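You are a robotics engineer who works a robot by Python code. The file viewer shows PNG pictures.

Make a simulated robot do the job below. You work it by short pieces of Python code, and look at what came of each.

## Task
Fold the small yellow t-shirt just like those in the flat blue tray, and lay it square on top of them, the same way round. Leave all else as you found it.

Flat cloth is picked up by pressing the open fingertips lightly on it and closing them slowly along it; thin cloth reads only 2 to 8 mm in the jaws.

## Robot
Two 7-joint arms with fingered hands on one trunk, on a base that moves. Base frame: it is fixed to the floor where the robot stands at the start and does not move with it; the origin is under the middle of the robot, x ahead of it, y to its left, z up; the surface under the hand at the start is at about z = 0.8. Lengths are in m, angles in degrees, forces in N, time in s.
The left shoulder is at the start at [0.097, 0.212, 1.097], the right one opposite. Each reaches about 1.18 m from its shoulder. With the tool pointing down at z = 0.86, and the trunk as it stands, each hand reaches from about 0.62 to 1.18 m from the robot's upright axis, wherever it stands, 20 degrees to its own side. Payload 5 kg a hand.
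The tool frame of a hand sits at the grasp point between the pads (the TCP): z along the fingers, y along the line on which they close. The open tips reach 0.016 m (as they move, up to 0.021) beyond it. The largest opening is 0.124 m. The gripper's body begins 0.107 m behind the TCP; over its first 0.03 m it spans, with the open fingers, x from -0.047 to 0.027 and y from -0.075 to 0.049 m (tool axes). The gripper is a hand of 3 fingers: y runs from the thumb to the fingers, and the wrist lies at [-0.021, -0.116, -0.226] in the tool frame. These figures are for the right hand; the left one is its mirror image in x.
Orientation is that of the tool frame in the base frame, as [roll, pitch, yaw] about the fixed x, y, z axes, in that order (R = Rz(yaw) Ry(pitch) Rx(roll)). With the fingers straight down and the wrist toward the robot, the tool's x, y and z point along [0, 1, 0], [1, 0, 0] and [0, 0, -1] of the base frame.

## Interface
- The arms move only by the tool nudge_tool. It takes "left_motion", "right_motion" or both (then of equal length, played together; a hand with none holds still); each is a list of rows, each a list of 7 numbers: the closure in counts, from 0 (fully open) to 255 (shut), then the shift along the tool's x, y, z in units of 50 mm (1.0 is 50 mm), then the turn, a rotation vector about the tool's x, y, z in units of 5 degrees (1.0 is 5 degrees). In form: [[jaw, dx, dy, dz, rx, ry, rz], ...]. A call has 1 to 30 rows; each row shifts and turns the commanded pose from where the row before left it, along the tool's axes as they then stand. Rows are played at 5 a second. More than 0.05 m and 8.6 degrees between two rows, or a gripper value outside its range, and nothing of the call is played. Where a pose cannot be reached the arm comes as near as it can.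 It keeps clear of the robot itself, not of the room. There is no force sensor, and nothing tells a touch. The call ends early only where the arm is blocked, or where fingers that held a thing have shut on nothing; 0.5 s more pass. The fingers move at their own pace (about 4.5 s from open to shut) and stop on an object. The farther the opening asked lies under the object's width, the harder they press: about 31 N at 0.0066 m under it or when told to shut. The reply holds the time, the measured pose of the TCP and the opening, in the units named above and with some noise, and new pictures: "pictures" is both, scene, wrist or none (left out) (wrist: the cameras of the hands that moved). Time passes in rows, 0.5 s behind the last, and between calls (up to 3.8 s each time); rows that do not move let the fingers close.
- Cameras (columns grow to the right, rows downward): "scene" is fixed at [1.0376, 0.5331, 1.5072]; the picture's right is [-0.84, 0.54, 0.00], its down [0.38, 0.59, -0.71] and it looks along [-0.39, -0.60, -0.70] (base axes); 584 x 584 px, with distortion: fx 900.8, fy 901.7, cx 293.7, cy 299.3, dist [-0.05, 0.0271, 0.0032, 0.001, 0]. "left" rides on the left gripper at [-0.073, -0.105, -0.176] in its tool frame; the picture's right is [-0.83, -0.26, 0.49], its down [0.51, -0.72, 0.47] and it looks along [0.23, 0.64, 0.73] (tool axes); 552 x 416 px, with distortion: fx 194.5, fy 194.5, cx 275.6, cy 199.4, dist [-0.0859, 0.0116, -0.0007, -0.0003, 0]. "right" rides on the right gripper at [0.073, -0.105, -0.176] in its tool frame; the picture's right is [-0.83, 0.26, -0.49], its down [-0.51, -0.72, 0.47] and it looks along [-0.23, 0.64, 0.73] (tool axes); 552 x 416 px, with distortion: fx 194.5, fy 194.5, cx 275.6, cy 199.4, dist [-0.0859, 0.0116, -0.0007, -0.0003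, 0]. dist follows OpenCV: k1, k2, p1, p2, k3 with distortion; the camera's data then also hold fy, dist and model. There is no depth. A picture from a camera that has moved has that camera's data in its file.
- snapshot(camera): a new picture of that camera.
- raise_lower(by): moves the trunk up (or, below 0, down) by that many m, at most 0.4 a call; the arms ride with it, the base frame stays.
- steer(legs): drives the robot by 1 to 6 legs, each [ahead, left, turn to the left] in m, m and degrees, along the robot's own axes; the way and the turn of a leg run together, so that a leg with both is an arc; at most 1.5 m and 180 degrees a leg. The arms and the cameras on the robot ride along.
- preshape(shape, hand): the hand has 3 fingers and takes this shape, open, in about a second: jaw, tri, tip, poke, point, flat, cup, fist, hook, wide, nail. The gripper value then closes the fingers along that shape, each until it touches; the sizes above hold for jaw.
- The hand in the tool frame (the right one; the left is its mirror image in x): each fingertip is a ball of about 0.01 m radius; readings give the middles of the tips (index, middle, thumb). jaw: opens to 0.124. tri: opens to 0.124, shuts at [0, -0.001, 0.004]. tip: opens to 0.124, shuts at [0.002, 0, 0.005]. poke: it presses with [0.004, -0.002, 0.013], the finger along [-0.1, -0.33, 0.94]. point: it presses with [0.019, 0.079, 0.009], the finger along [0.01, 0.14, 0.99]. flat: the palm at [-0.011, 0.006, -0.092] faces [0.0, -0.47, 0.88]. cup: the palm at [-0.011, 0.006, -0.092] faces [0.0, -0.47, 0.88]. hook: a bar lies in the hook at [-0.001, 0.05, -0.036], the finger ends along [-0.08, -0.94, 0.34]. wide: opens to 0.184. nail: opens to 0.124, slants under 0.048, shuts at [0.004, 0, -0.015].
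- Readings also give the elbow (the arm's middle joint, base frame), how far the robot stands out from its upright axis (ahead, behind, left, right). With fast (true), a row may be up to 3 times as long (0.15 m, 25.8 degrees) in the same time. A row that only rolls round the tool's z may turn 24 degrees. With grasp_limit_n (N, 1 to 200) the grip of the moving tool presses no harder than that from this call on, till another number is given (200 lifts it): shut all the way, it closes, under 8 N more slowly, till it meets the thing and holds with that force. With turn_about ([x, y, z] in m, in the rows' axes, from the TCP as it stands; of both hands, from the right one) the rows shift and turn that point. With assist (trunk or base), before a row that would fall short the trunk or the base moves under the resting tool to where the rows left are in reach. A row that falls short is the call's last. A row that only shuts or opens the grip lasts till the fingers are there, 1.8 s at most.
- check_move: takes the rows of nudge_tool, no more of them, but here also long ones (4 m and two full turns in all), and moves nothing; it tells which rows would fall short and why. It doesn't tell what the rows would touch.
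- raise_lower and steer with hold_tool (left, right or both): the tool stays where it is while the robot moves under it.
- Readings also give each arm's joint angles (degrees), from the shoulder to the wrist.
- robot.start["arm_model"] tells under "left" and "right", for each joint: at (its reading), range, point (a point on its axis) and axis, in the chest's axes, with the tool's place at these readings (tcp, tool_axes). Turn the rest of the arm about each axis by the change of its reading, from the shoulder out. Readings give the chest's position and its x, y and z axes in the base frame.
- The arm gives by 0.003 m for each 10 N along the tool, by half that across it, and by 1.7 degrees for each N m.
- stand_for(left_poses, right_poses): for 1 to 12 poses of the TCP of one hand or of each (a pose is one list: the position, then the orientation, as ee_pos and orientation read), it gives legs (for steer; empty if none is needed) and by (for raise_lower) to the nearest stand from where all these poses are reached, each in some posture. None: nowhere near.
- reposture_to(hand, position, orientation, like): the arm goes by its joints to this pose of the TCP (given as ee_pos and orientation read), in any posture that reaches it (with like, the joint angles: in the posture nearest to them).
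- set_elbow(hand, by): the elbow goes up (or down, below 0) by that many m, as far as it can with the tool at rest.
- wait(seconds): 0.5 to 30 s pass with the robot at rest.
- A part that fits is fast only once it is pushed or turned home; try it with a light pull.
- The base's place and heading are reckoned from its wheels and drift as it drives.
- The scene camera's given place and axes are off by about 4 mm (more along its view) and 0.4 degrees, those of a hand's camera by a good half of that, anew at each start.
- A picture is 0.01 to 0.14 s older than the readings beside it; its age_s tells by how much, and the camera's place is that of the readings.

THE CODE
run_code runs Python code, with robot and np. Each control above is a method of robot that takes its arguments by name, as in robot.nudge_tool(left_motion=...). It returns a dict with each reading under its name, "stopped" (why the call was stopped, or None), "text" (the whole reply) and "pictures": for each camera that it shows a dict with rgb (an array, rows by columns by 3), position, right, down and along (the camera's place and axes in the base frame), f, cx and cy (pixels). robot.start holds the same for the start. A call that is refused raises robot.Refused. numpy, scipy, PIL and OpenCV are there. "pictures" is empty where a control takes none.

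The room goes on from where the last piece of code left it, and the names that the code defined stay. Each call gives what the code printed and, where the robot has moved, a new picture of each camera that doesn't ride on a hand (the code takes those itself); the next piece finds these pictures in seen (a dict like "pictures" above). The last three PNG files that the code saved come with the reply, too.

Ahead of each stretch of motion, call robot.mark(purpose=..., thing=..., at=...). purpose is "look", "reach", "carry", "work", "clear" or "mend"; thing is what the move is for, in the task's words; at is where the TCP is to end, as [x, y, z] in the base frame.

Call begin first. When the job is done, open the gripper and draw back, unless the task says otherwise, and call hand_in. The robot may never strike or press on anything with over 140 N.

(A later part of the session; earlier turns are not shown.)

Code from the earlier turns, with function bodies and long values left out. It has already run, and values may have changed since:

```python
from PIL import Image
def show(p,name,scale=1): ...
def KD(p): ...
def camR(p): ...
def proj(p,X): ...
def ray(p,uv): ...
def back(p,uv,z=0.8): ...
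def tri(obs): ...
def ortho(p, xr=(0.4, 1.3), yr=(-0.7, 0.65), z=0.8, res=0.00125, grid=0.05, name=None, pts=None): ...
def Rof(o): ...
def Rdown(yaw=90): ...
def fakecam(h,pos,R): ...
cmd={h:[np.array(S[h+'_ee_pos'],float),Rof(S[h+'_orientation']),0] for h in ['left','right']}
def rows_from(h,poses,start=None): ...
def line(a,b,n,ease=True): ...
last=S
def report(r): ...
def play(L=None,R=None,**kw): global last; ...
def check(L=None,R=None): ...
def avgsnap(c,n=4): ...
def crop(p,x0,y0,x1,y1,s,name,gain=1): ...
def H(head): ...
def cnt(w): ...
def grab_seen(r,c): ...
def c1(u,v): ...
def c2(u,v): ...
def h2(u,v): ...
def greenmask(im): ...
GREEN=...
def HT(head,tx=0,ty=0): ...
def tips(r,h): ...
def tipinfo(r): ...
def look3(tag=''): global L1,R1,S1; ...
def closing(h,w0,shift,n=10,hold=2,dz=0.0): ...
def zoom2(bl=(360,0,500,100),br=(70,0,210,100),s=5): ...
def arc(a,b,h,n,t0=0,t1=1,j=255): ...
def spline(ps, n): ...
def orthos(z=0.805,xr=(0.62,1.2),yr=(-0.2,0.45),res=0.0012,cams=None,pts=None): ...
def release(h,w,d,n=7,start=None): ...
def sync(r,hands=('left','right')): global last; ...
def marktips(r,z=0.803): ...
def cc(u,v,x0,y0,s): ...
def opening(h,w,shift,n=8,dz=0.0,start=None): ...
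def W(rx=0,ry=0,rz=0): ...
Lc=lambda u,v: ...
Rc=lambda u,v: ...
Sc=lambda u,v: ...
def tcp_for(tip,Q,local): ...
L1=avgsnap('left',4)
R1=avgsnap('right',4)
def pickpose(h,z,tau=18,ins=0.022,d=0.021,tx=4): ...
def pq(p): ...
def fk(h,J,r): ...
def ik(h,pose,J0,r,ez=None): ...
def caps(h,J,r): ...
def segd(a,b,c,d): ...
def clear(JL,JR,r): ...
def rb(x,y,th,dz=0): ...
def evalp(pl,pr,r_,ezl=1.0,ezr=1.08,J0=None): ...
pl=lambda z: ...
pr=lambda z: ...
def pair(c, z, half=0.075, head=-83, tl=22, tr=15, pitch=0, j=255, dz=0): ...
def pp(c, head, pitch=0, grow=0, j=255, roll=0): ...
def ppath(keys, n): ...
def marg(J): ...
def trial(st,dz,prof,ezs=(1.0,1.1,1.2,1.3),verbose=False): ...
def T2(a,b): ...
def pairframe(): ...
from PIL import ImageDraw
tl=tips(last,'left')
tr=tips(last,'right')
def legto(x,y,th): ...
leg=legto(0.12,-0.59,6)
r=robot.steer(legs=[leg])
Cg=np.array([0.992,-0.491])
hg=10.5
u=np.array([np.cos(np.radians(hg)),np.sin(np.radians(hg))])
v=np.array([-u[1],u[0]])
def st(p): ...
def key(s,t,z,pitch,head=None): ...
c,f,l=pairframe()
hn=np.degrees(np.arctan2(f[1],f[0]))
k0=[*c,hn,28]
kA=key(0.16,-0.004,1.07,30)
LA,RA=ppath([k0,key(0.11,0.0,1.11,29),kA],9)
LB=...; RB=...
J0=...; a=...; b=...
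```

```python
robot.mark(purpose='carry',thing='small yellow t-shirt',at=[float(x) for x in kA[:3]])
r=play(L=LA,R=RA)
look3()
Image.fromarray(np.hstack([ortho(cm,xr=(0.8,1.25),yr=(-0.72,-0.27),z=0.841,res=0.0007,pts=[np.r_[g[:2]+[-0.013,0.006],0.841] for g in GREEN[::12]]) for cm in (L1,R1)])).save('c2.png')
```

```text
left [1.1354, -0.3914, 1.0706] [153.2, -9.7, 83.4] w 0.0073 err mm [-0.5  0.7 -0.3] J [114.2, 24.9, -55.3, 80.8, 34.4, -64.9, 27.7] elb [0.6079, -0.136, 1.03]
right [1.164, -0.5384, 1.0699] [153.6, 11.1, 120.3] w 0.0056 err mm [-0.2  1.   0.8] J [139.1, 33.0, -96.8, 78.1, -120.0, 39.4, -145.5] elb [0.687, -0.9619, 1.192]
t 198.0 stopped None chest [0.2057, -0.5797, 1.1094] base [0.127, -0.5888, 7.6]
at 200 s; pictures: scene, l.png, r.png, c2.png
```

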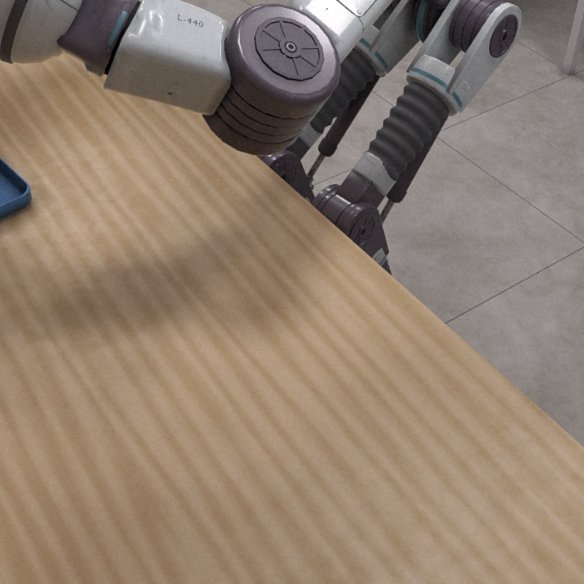

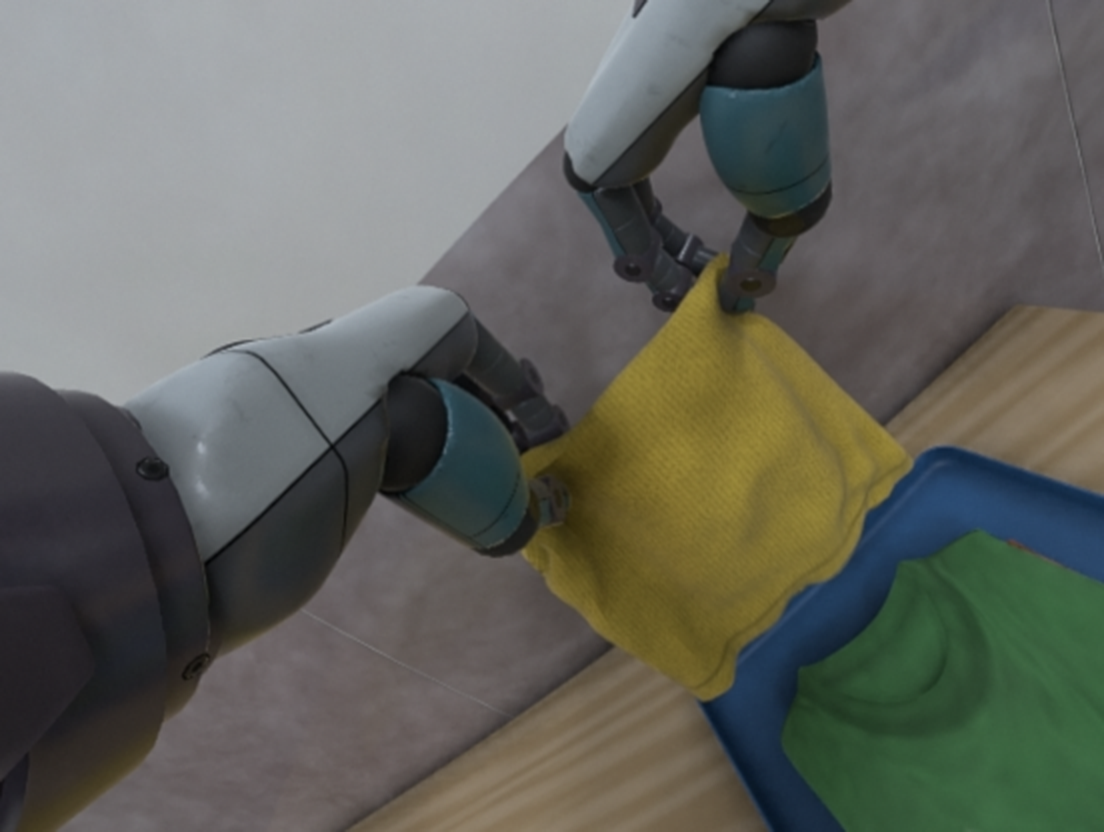

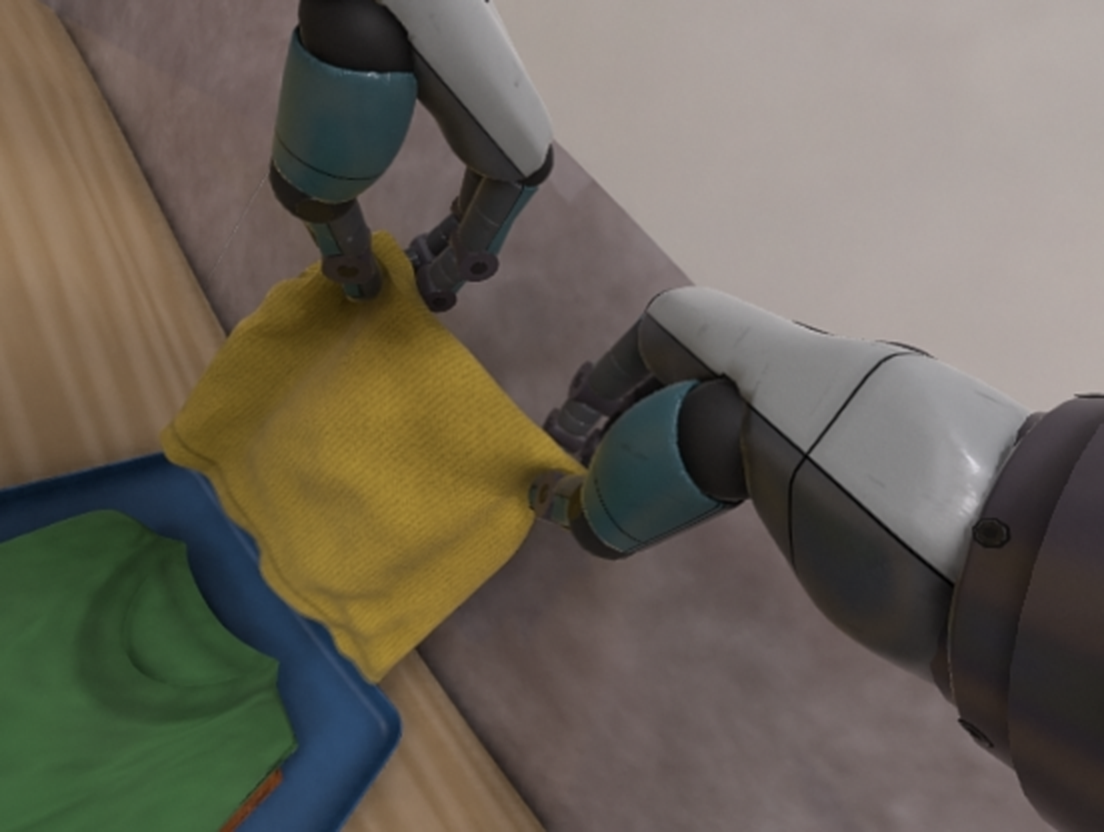

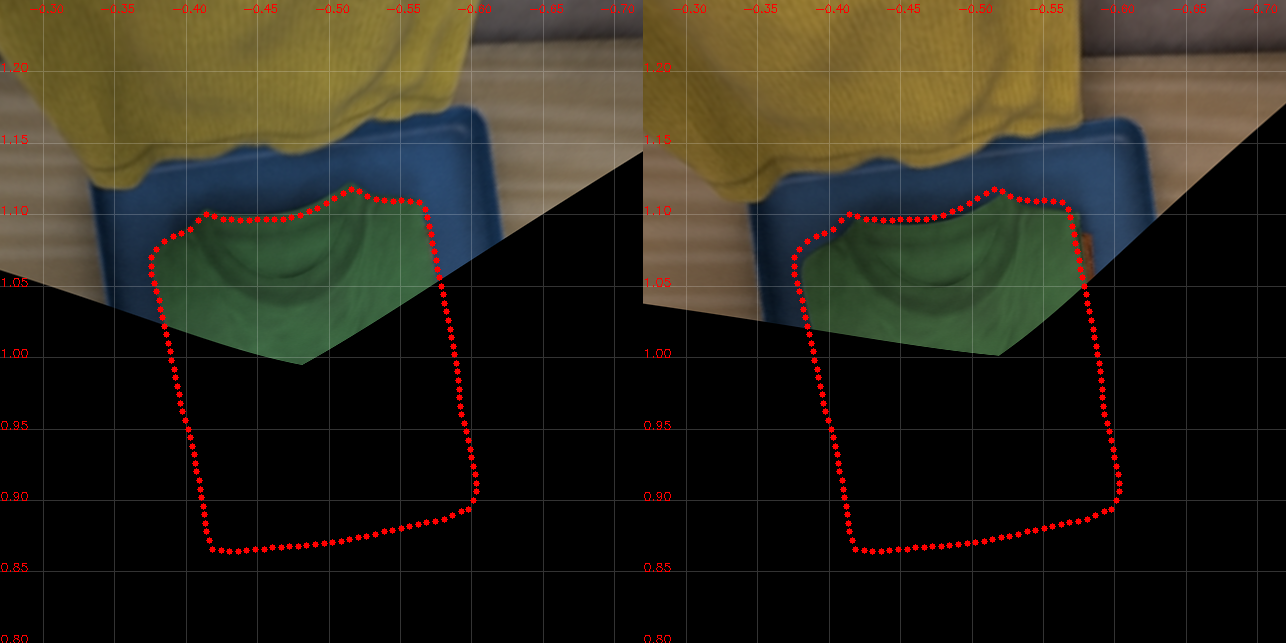

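```python
kB=key(0.132,-0.004,1.034,30);kC=key(0.045,-0.004,0.997,31)
LB,RB=ppath([kA,kB,key(0.09,-0.004,1.014,30.5),kC],12)
robot.mark(purpose='carry',thing='small yellow t-shirt',at=[float(x) for x in key(-0.098,0,0.866,32)[:3]])
r=play(L=LB,R=RB)
look3()
def gortho(z=0.841,name='c2.png',xr=(0.8,1.25),yr=(-0.72,-0.27),res=0.0007,cams=None):
    Image.fromarray(np.hstack([ortho(cm,xr=xr,yr=yr,z=z,res=res,pts=[np.r_[g[:2]+[-0.013,0.006],z] for g in GREEN[::12]]) for cm in (cams or (L1,R1))])).save(name)
gortho()
```

```text
left [1.0217, -0.4124, 0.9972] [151.8, -9.8, 83.7] w 0.0073 err mm [-1.1  0.7 -0.7] J [104.1, 33.0, -55.9, 104.2, 26.2, -71.5, 39.4] elb [0.555, -0.0822, 0.9639]
right [1.0508, -0.5594, 0.9964] [152.6, 11.6, 120.2] w 0.0056 err mm [-0.4  1.   0.3] J [133.9, 44.0, -95.5, 102.3, -139.2, 46.1, -127.9] elb [0.6521, -1.0432, 1.148]
t 202.8 stopped None chest [0.2055, -0.5797, 1.1099] base [0.127, -0.5888, 7.6]
at 203 s; pictures: scene, l.png, r.png, c2.png
```

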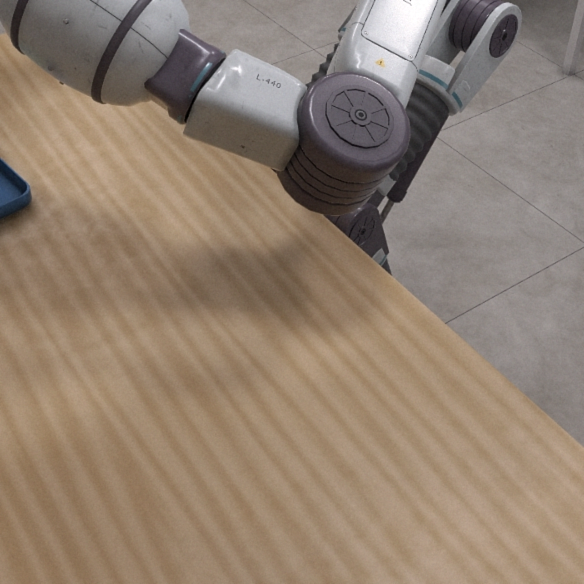

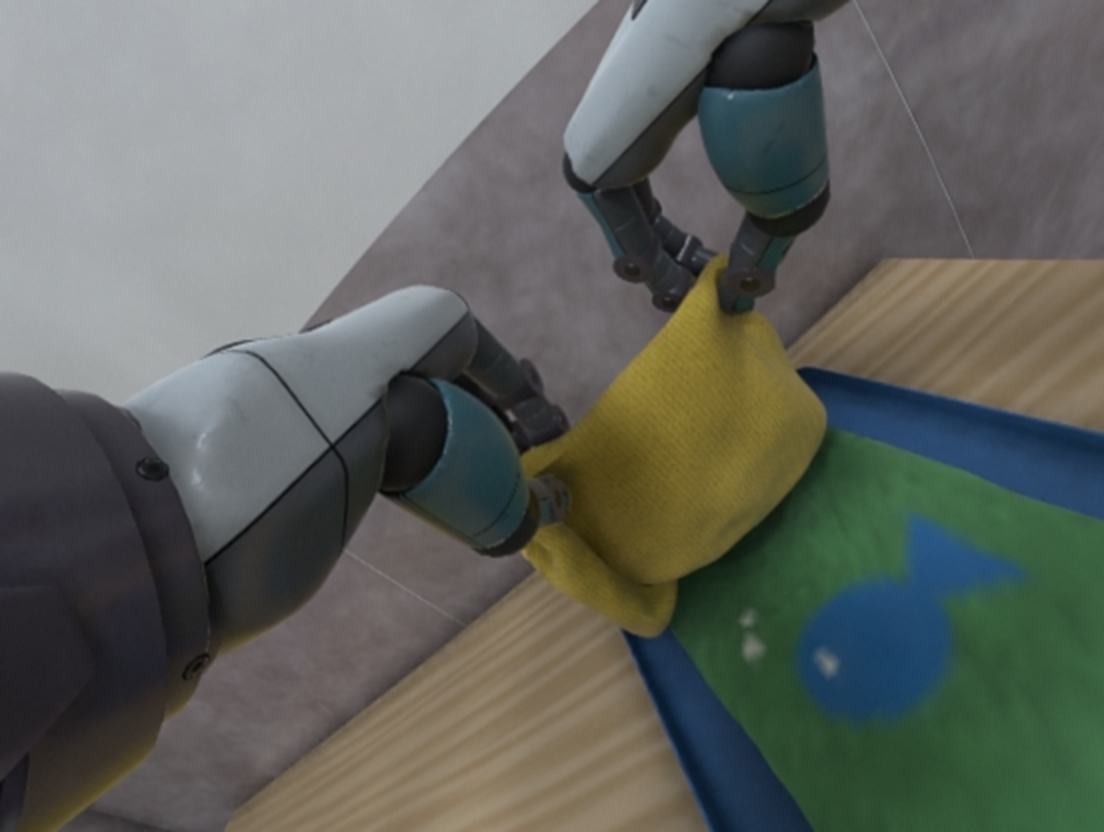

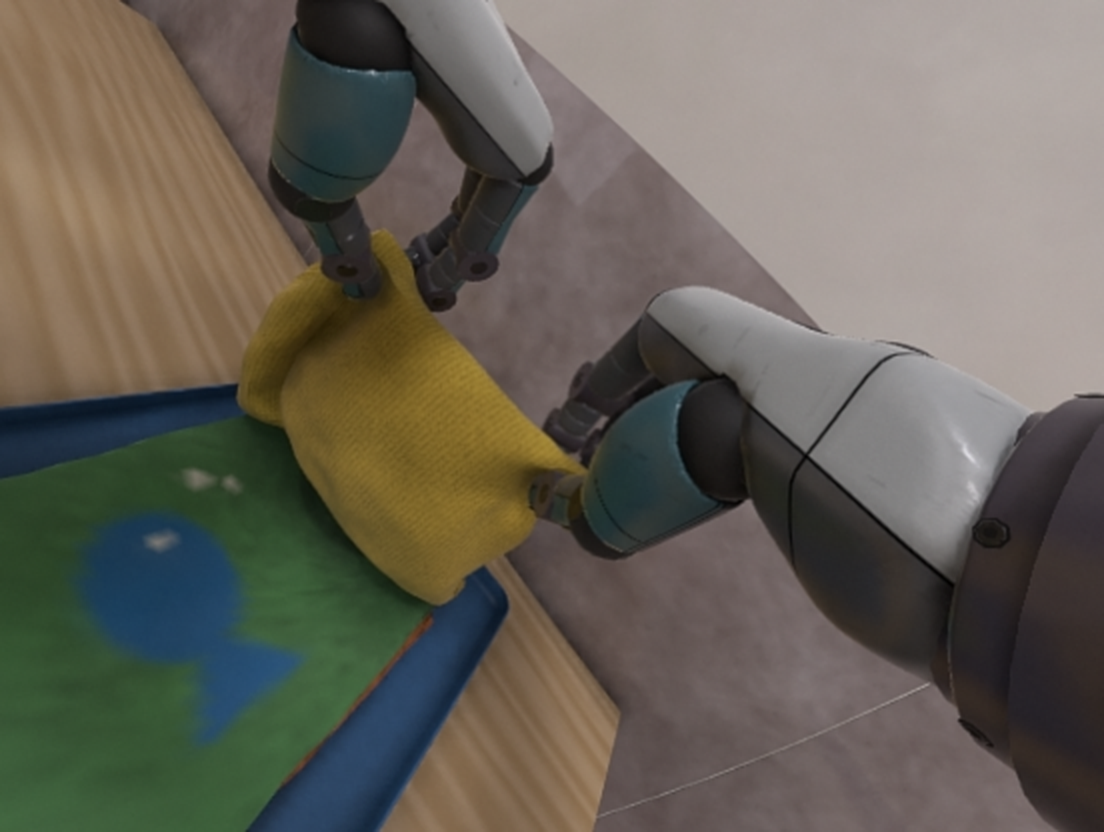

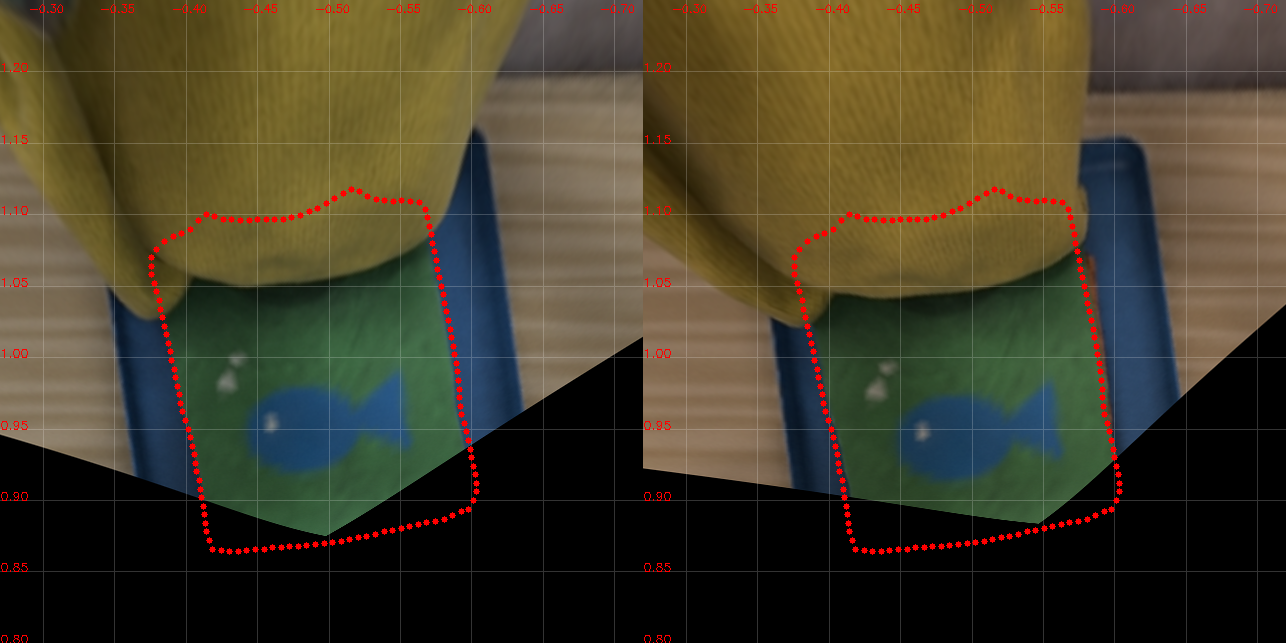

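```python
kF=key(-0.088,-0.003,0.876,33)
LB,RB=ppath([kC,key(-0.022,-0.004,0.950,32),key(-0.066,-0.003,0.902,32.5),kF],15)
rc=check(L=LB,R=RB)
r=play(L=LB,R=RB)
look3(); gortho(0.865)
```

```text
every row is in reach
left fingertips at the last pose, as now bent (base frame): [[0.904, -0.449, 0.877], [0.908, -0.424, 0.883], [0.885, -0.43, 0.872]]
right fingertips at the last pose, as now bent (base frame): [[0.928, -0.568, 0.876], [0.939, -0.591, 0.881], [0.915, -0.583, 0.87]]
left [0.8907, -0.4357, 0.8764] [150.0, -10.1, 84.3] w 0.0073 err mm [-1.1  0.6 -0.4] J [89.7, 40.0, -60.3, 124.2, 10.1, -75.4, 51.6] elb [0.477, -0.0441, 0.8881]
right [0.9197, -0.5827, 0.8757] [150.6, 12.2, 119.5] w 0.0056 err mm [-0.5  0.9  0.5] J [121.7, 52.8, -96.7, 123.3, -163.9, 54.7, -111.4] elb [0.6111, -1.1022, 1.0741]
t 206.6 stopped None chest [0.205, -0.5797, 1.1109] base [0.127, -0.5888, 7.6]
at 207 s; pictures: scene, l.png, r.png, c2.png
```

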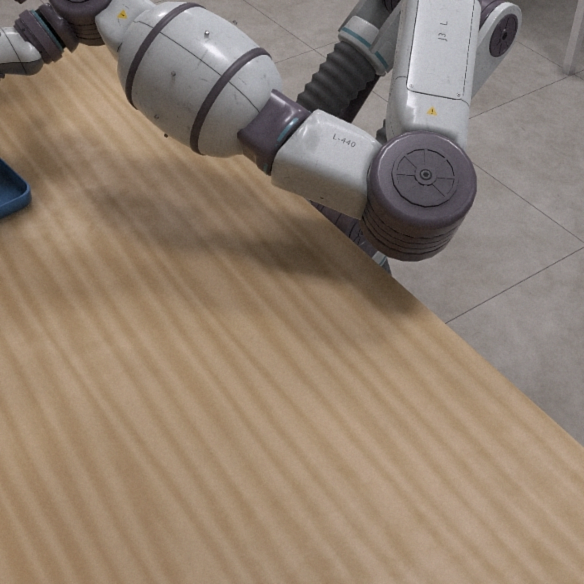

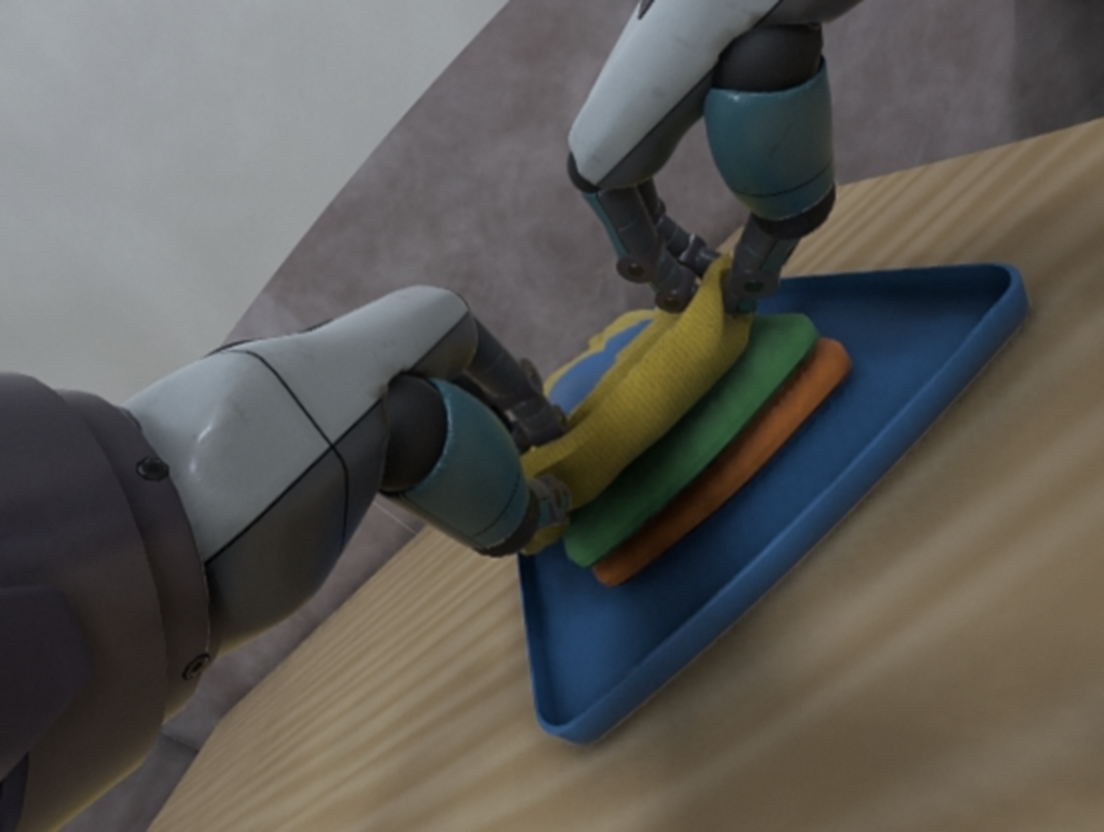

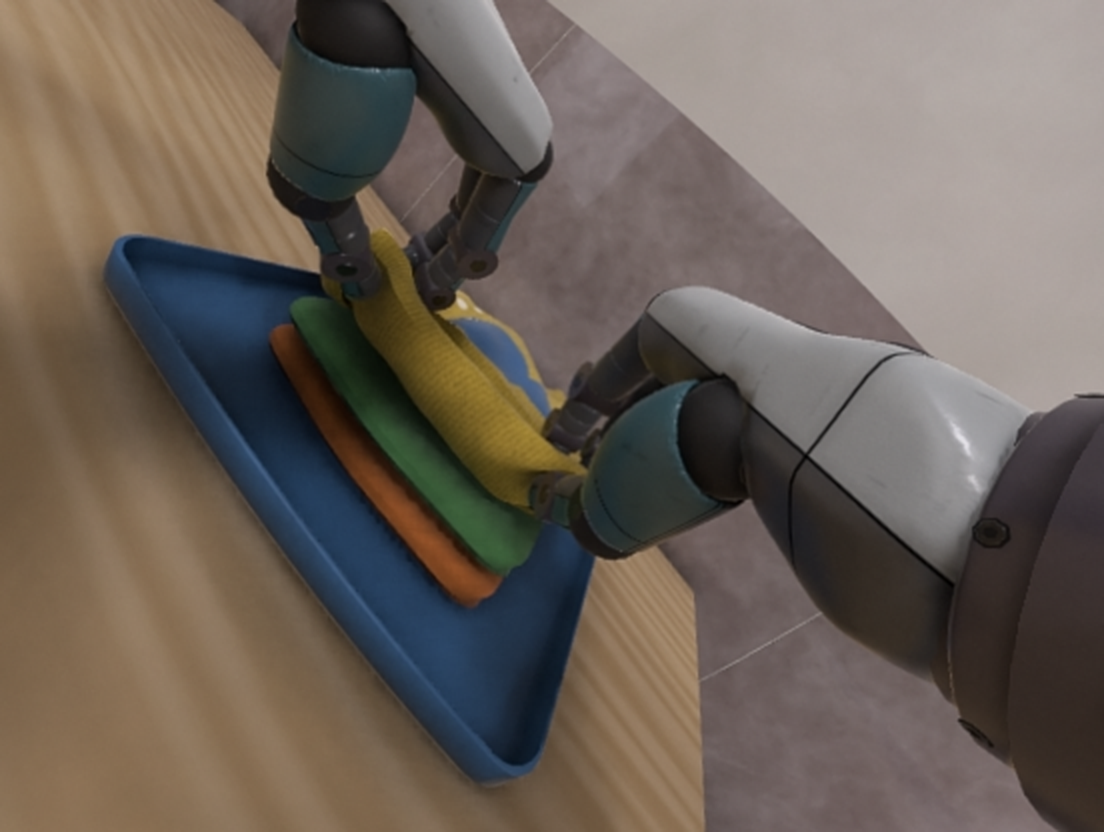

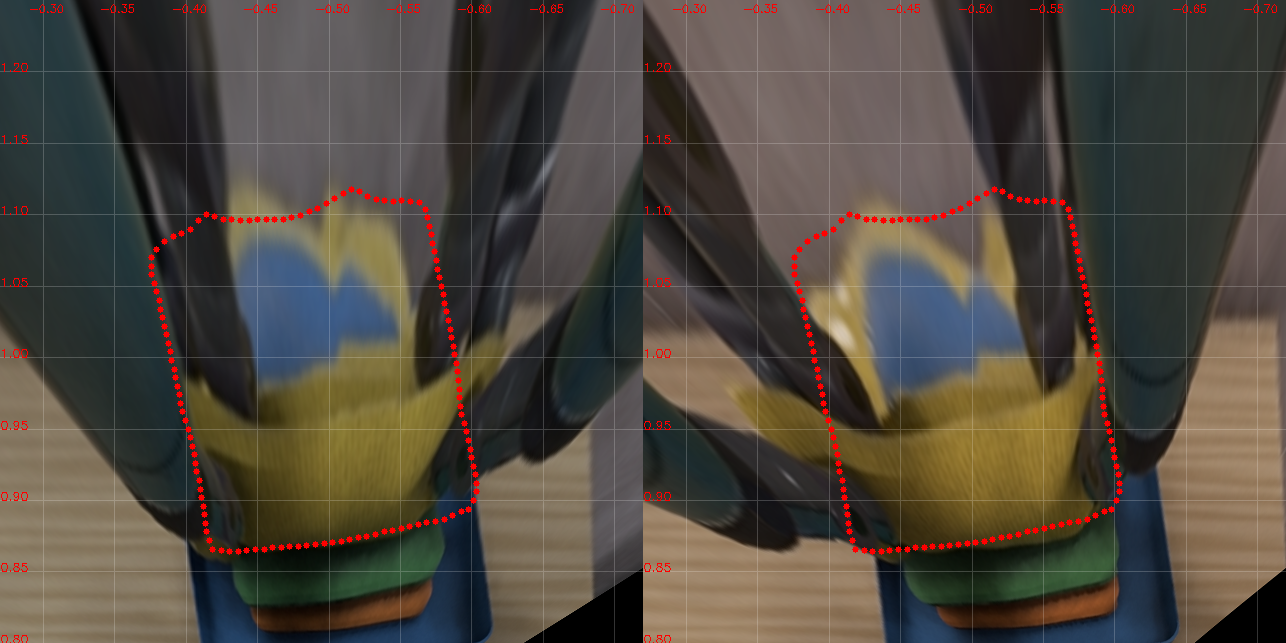

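```python
crop(L1,250,110,440,310,5,'c1.png',gain=1.5); crop(R1,120,100,310,310,5,'c2.png',gain=1.5)
for nm,a,b in [('green L',(583,566),(293,308)),('green R',(817,335),(500,576)),('orange L',(612,587),(271,335)),('orange R',(850,365),(468,606)),('tab L',(524,457),(382,231)),('tab R',(724,254),(585,472)),('fish notch',(606,348),(525,388))]:
    p,e=T2(a,b); print(nm,st(p),p[2].round(3),e)
print(st(tips(last,'left')),tips(last,'left')[:,2],st(tips(last,'right')),tips(last,'right')[:,2])
```

```text
green L [-0.1022  0.0944] 0.829 [0.5 0.5]
green R [-0.0901 -0.1011] 0.812 [2.  2.1]
orange L [-0.1072  0.092 ] 0.809 [0.4 0.4]
orange R [-0.0991 -0.1021] 0.786 [1.5 1.5]
tab L [-0.1221  0.0661] 0.906 [0. 0.]
tab R [-0.0861 -0.0845] 0.892 [0.6 0.6]
fish notch [ 0.016  -0.0195] 0.869 [2.7 2.7]
[[-0.0795  0.0591]
 [-0.0705  0.0818]
 [-0.0956  0.08  ]] [0.8761 0.8819 0.8716] [[-0.0766 -0.0622]
 [-0.0707 -0.087 ]
 [-0.0933 -0.0748]] [0.8762 0.8818 0.8705]
at 207 s; pictures: c1.png, c2.png
```

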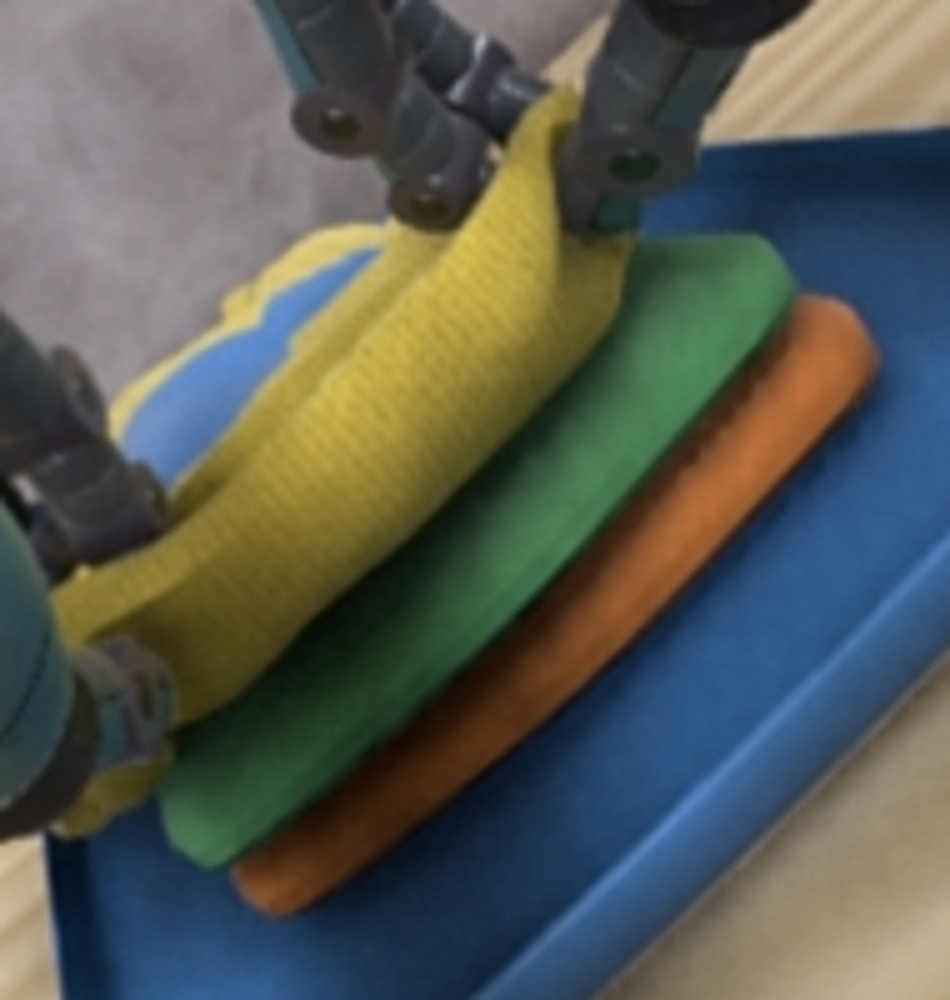

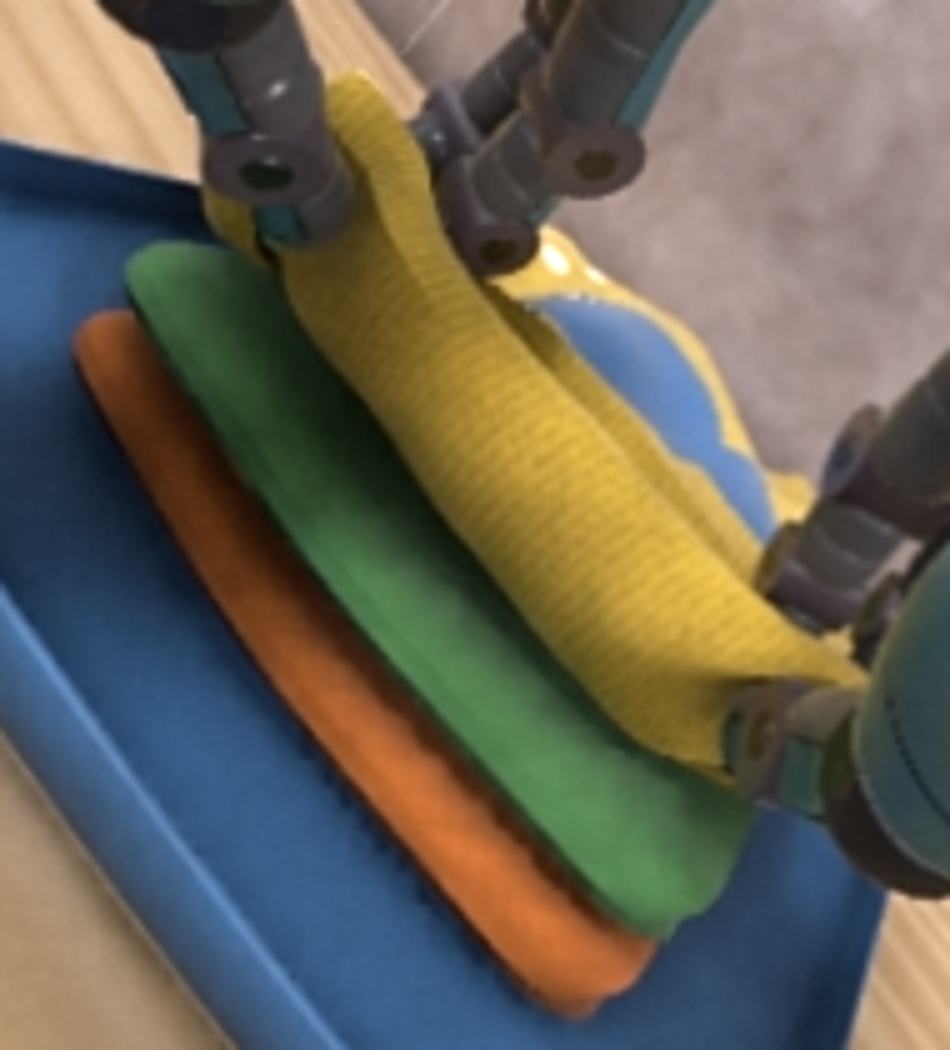

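```python
La_=avgsnap('left',6);Ra_=avgsnap('right',6)
crop(La_,265,145,335,215,14,'c1.png',gain=1.5); crop(Ra_,215,140,290,215,13,'c2.png',gain=1.5)
for nm,a,b in [('far notch',(302.0,173.6),(264.4,188.2)),('near notch',(307.6,178.6),(254.0,191.2))]:
    p,e=tri([(La_,a),(Ra_,b)]); print(nm,st(p),p[2].round(3),np.round(e,1).tolist())
for z in (0.82,0.828,0.836):
    print(z,'L',st(back(La_,[(292,283),(340,253),(375,215),(405,175)],z)).tolist(),'R',st(back(Ra_,[(146,156),(175,208),(210,252),(247,287)],z)).tolist())
print(La_['position'],Ra_['position'])
```

```text
far notch [ 0.0049 -0.0162] 0.878 [[0.4, 0.4], [0.4, -0.4]]
near notch [-0.0235 -0.0122] 0.873 [[1.3, 1.2], [1.3, -1.2]]
0.82 L [[-0.0895, 0.098], [-0.1123, 0.0328], [-0.1106, -0.0232], [-0.1018, -0.0831]] R [[-0.094, 0.0999], [-0.1124, 0.0218], [-0.115, -0.039], [-0.1073, -0.094]]
0.828 L [[-0.1006, 0.0945], [-0.1221, 0.033], [-0.1205, -0.0198], [-0.1122, -0.0764]] R [[-0.105, 0.0915], [-0.1223, 0.0179], [-0.1248, -0.0395], [-0.1175, -0.0913]]
0.836 L [[-0.1118, 0.091], [-0.1319, 0.0332], [-0.1304, -0.0165], [-0.1226, -0.0696]] R [[-0.116, 0.083], [-0.1323, 0.0139], [-0.1346, -0.04], [-0.1278, -0.0886]]
[ 0.7043 -0.5074  0.9613] [ 0.7201 -0.5896  0.9591]
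at 207 s; pictures: c1.png, c2.png
```

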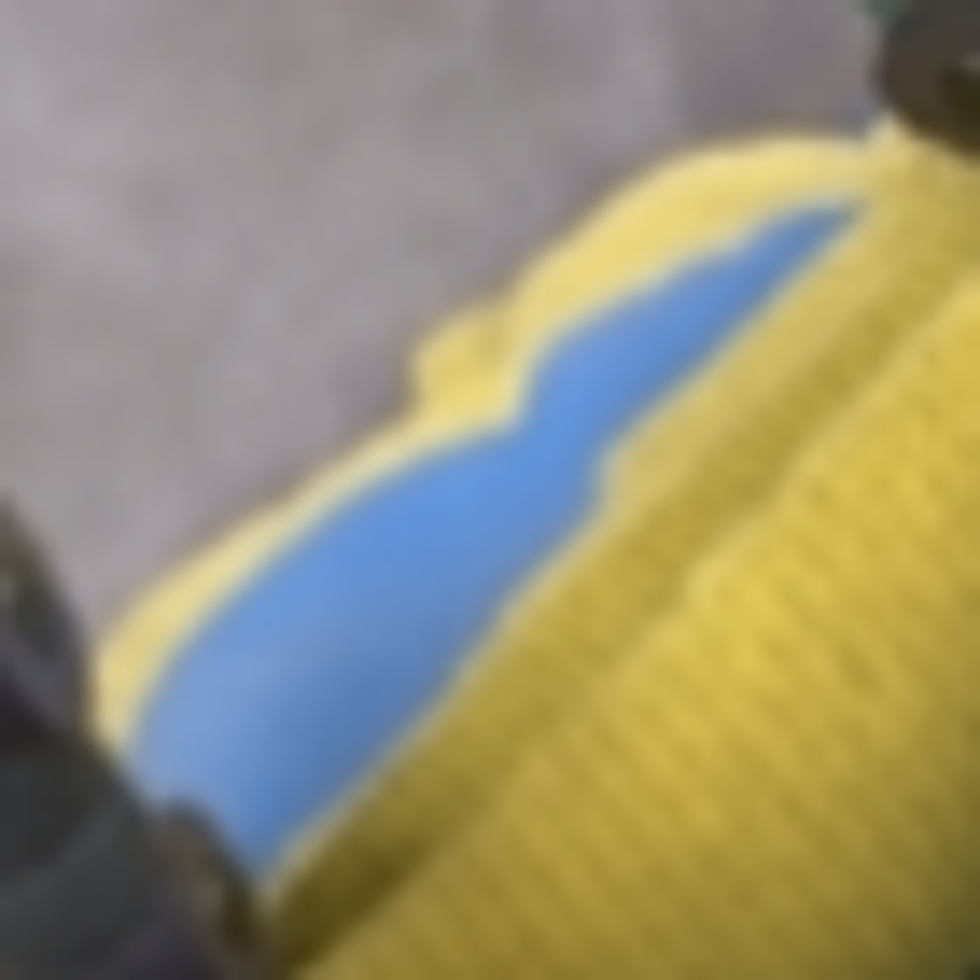

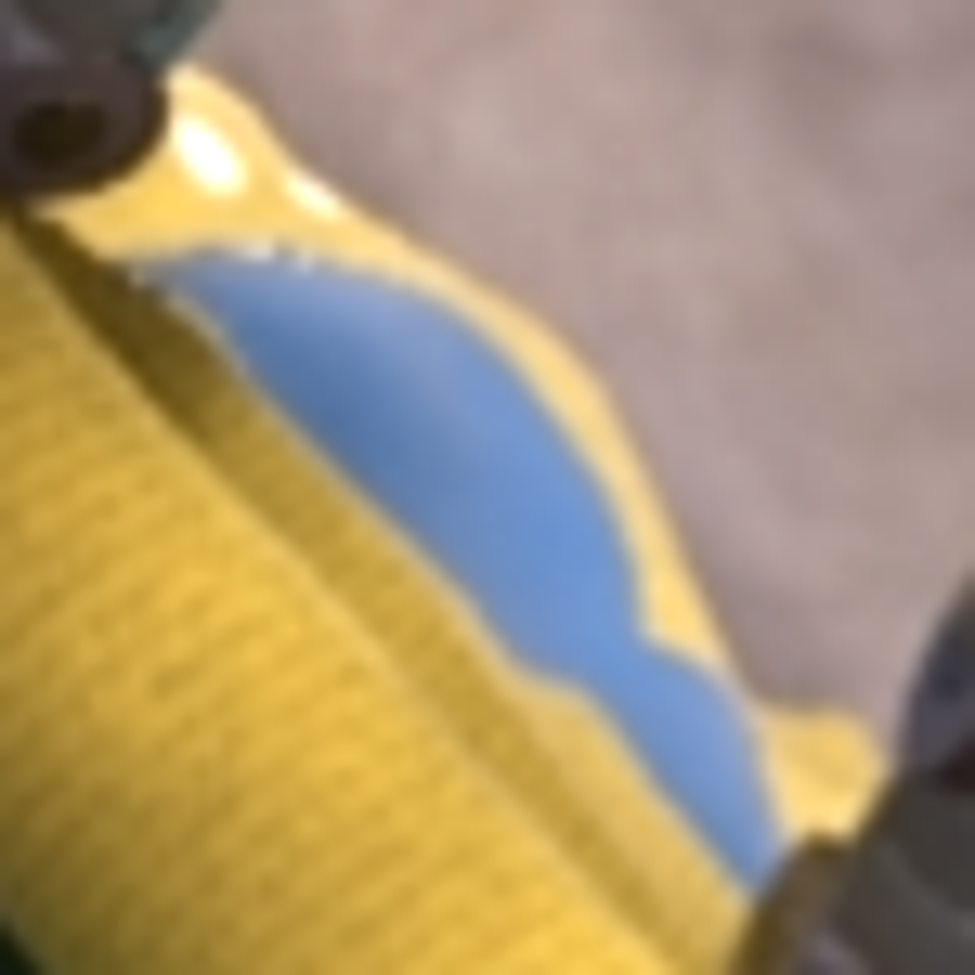

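```python
p,e=tri([(La_,(295.2,168.8)),(Ra_,(279.9,194.9))]); print('peak',st(p),p[2].round(3),np.round(e,1).tolist())
for pe in (33,31,29):
    kG=key(-0.102,-0.006,0.862,pe)
    LB,RB=ppath([kF,kG],5); print(pe); check(L=LB,R=RB)
    a,b=pp(kG[:3],kG[3],kG[4])
    for ezl,ezr in ((0.95,1.07),(1.0,1.0)):
        print(evalp(a,b,last,ezl,ezr)[2])
```

```text
peak [ 0.1381 -0.0366] 0.858 [[0.7, 0.6], [0.7, -0.6]]
33
every row is in reach
left fingertips at the last pose, as now bent (base frame): [[0.891, -0.454, 0.863], [0.895, -0.429, 0.868], [0.872, -0.436, 0.858]]
right fingertips at the last pose, as now bent (base frame): [[0.915, -0.573, 0.862], [0.925, -0.597, 0.867], [0.901, -0.588, 0.856]]
JL [100.  44. -75. 125.  10. -74.  63.] JR [ 121.   54.  -98.  125. -166.   54. -110.] elL [ 0.49 -0.02  0.95] elR [ 0.6  -1.11  1.07] err 0.000 0.000 [(0.046, 'cam', 'cam'), (0.073, 'hand', 'hand')]
JL [109.  45. -85. 125.  11. -73.  70.] JR [ 106.   54.  -80.  125. -164.   57. -121.] elL [ 0.5  -0.01  1.  ] elR [ 0.59 -1.11  1.  ] err 0.000 0.000 [(0.046, 'cam', 'cam'), (0.073, 'hand', 'hand')]
31
every row is in reach
left fingertips at the last pose, as now bent (base frame): [[0.891, -0.454, 0.863], [0.895, -0.429, 0.868], [0.871, -0.436, 0.858]]
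right fingertips at the last pose, as now bent (base frame): [[0.915, -0.573, 0.862], [0.926, -0.597, 0.867], [0.901, -0.588, 0.856]]
JL [100.  43. -74. 125.  13. -75.  62.] JR [ 121.   54.  -97.  124. -163.   54. -112.] elL [ 0.49 -0.02  0.95] elR [ 0.6  -1.11  1.07] err 0.000 0.000 [(0.046, 'cam', 'cam'), (0.073, 'hand', 'hand')]
JL [109.  45. -84. 125.  14. -73.  69.] JR [ 106.   54.  -79.  124. -161.   57. -123.] elL [ 0.5  -0.01  1.  ] elR [ 0.59 -1.11  1.  ] err 0.000 0.000 [(0.046, 'cam', 'cam'), (0.073, 'hand', 'hand')]
29
every row is in reach
left fingertips at the last pose, as now bent (base frame): [[0.891, -0.454, 0.862], [0.896, -0.429, 0.867], [0.871, -0.436, 0.859]]
right fingertips at the last pose, as now bent (base frame): [[0.915, -0.573, 0.862], [0.926, -0.597, 0.866], [0.901, -0.589, 0.856]]
JL [100.  43. -73. 124.  16. -75.  60.] JR [ 121.   54.  -96.  124. -159.   55. -114.] elL [ 0.49 -0.02  0.95] elR [ 0.61 -1.11  1.07] err 0.000 0.000 [(0.046, 'cam', 'cam'), (0.073, 'hand', 'hand')]
JL [109.  44. -83. 124.  17. -73.  67.] JR [ 106.   53.  -78.  124. -158.   58. -125.] elL [ 0.5  -0.01  1.  ] elR [ 0.59 -1.11  1.  ] err 0.000 0.000 [(0.046, 'cam', 'cam'), (0.073, 'hand', 'hand')]
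at 207 s; pictures: scene
```

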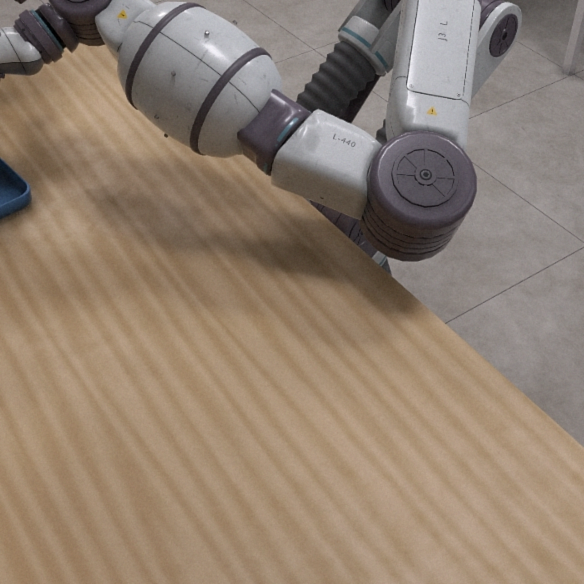

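```python
kG=key(-0.102,-0.004,0.862,30)
robot.mark(purpose='carry',thing='small yellow t-shirt',at=[float(x) for x in kG[:3]])
r=robot.set_elbow(hand='left',by=0.07); last=r; report(r)
LB,RB=ppath([kF,key(-0.097,-0.004,0.870,31),kG],5)
r=play(L=LB,R=RB)
look3()
for nm,a in [('L',L1),('R',R1)]: pass
crop(L1,250,110,440,310,5,'c1.png',gain=1.5); crop(R1,120,100,310,310,5,'c2.png',gain=1.5)
```

```text
left [0.8915, -0.4359, 0.8773] [149.9, -10.2, 84.3] w 0.0073 err mm [-0.3  0.4  0.5] J [101.4, 43.6, -73.4, 124.3, 12.1, -73.6, 61.5] elb [0.493, -0.0201, 0.9551]
right [0.92, -0.5828, 0.8758] [150.7, 12.2, 119.5] w 0.0056 err mm [-0.2  0.8  0.6] J [122.0, 52.8, -96.7, 123.4, -163.6, 54.8, -111.6] elb [0.6111, -1.102, 1.0729]
t 208.0 stopped None chest [0.2057, -0.5797, 1.1091] base [0.1269, -0.5888, 7.6]
left [0.8775, -0.4391, 0.8656] [152.5, -9.7, 83.7] w 0.0073 err mm [-0.8  0.8  2.7] J [100.7, 43.6, -73.3, 125.2, 14.1, -75.0, 61.1] elb [0.4909, -0.0211, 0.9511]
right [0.906, -0.5866, 0.8626] [153.3, 11.3, 120.4] w 0.0056 err mm [-0.6  0.6  1.5] J [121.8, 53.4, -97.1, 124.3, -161.0, 54.7, -112.5] elb [0.608, -1.106, 1.0719]
t 209.4 stopped None chest [0.2054, -0.5796, 1.1092] base [0.127, -0.5888, 7.6]
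at 210 s; pictures: scene, r.png, c1.png, c2.png
```

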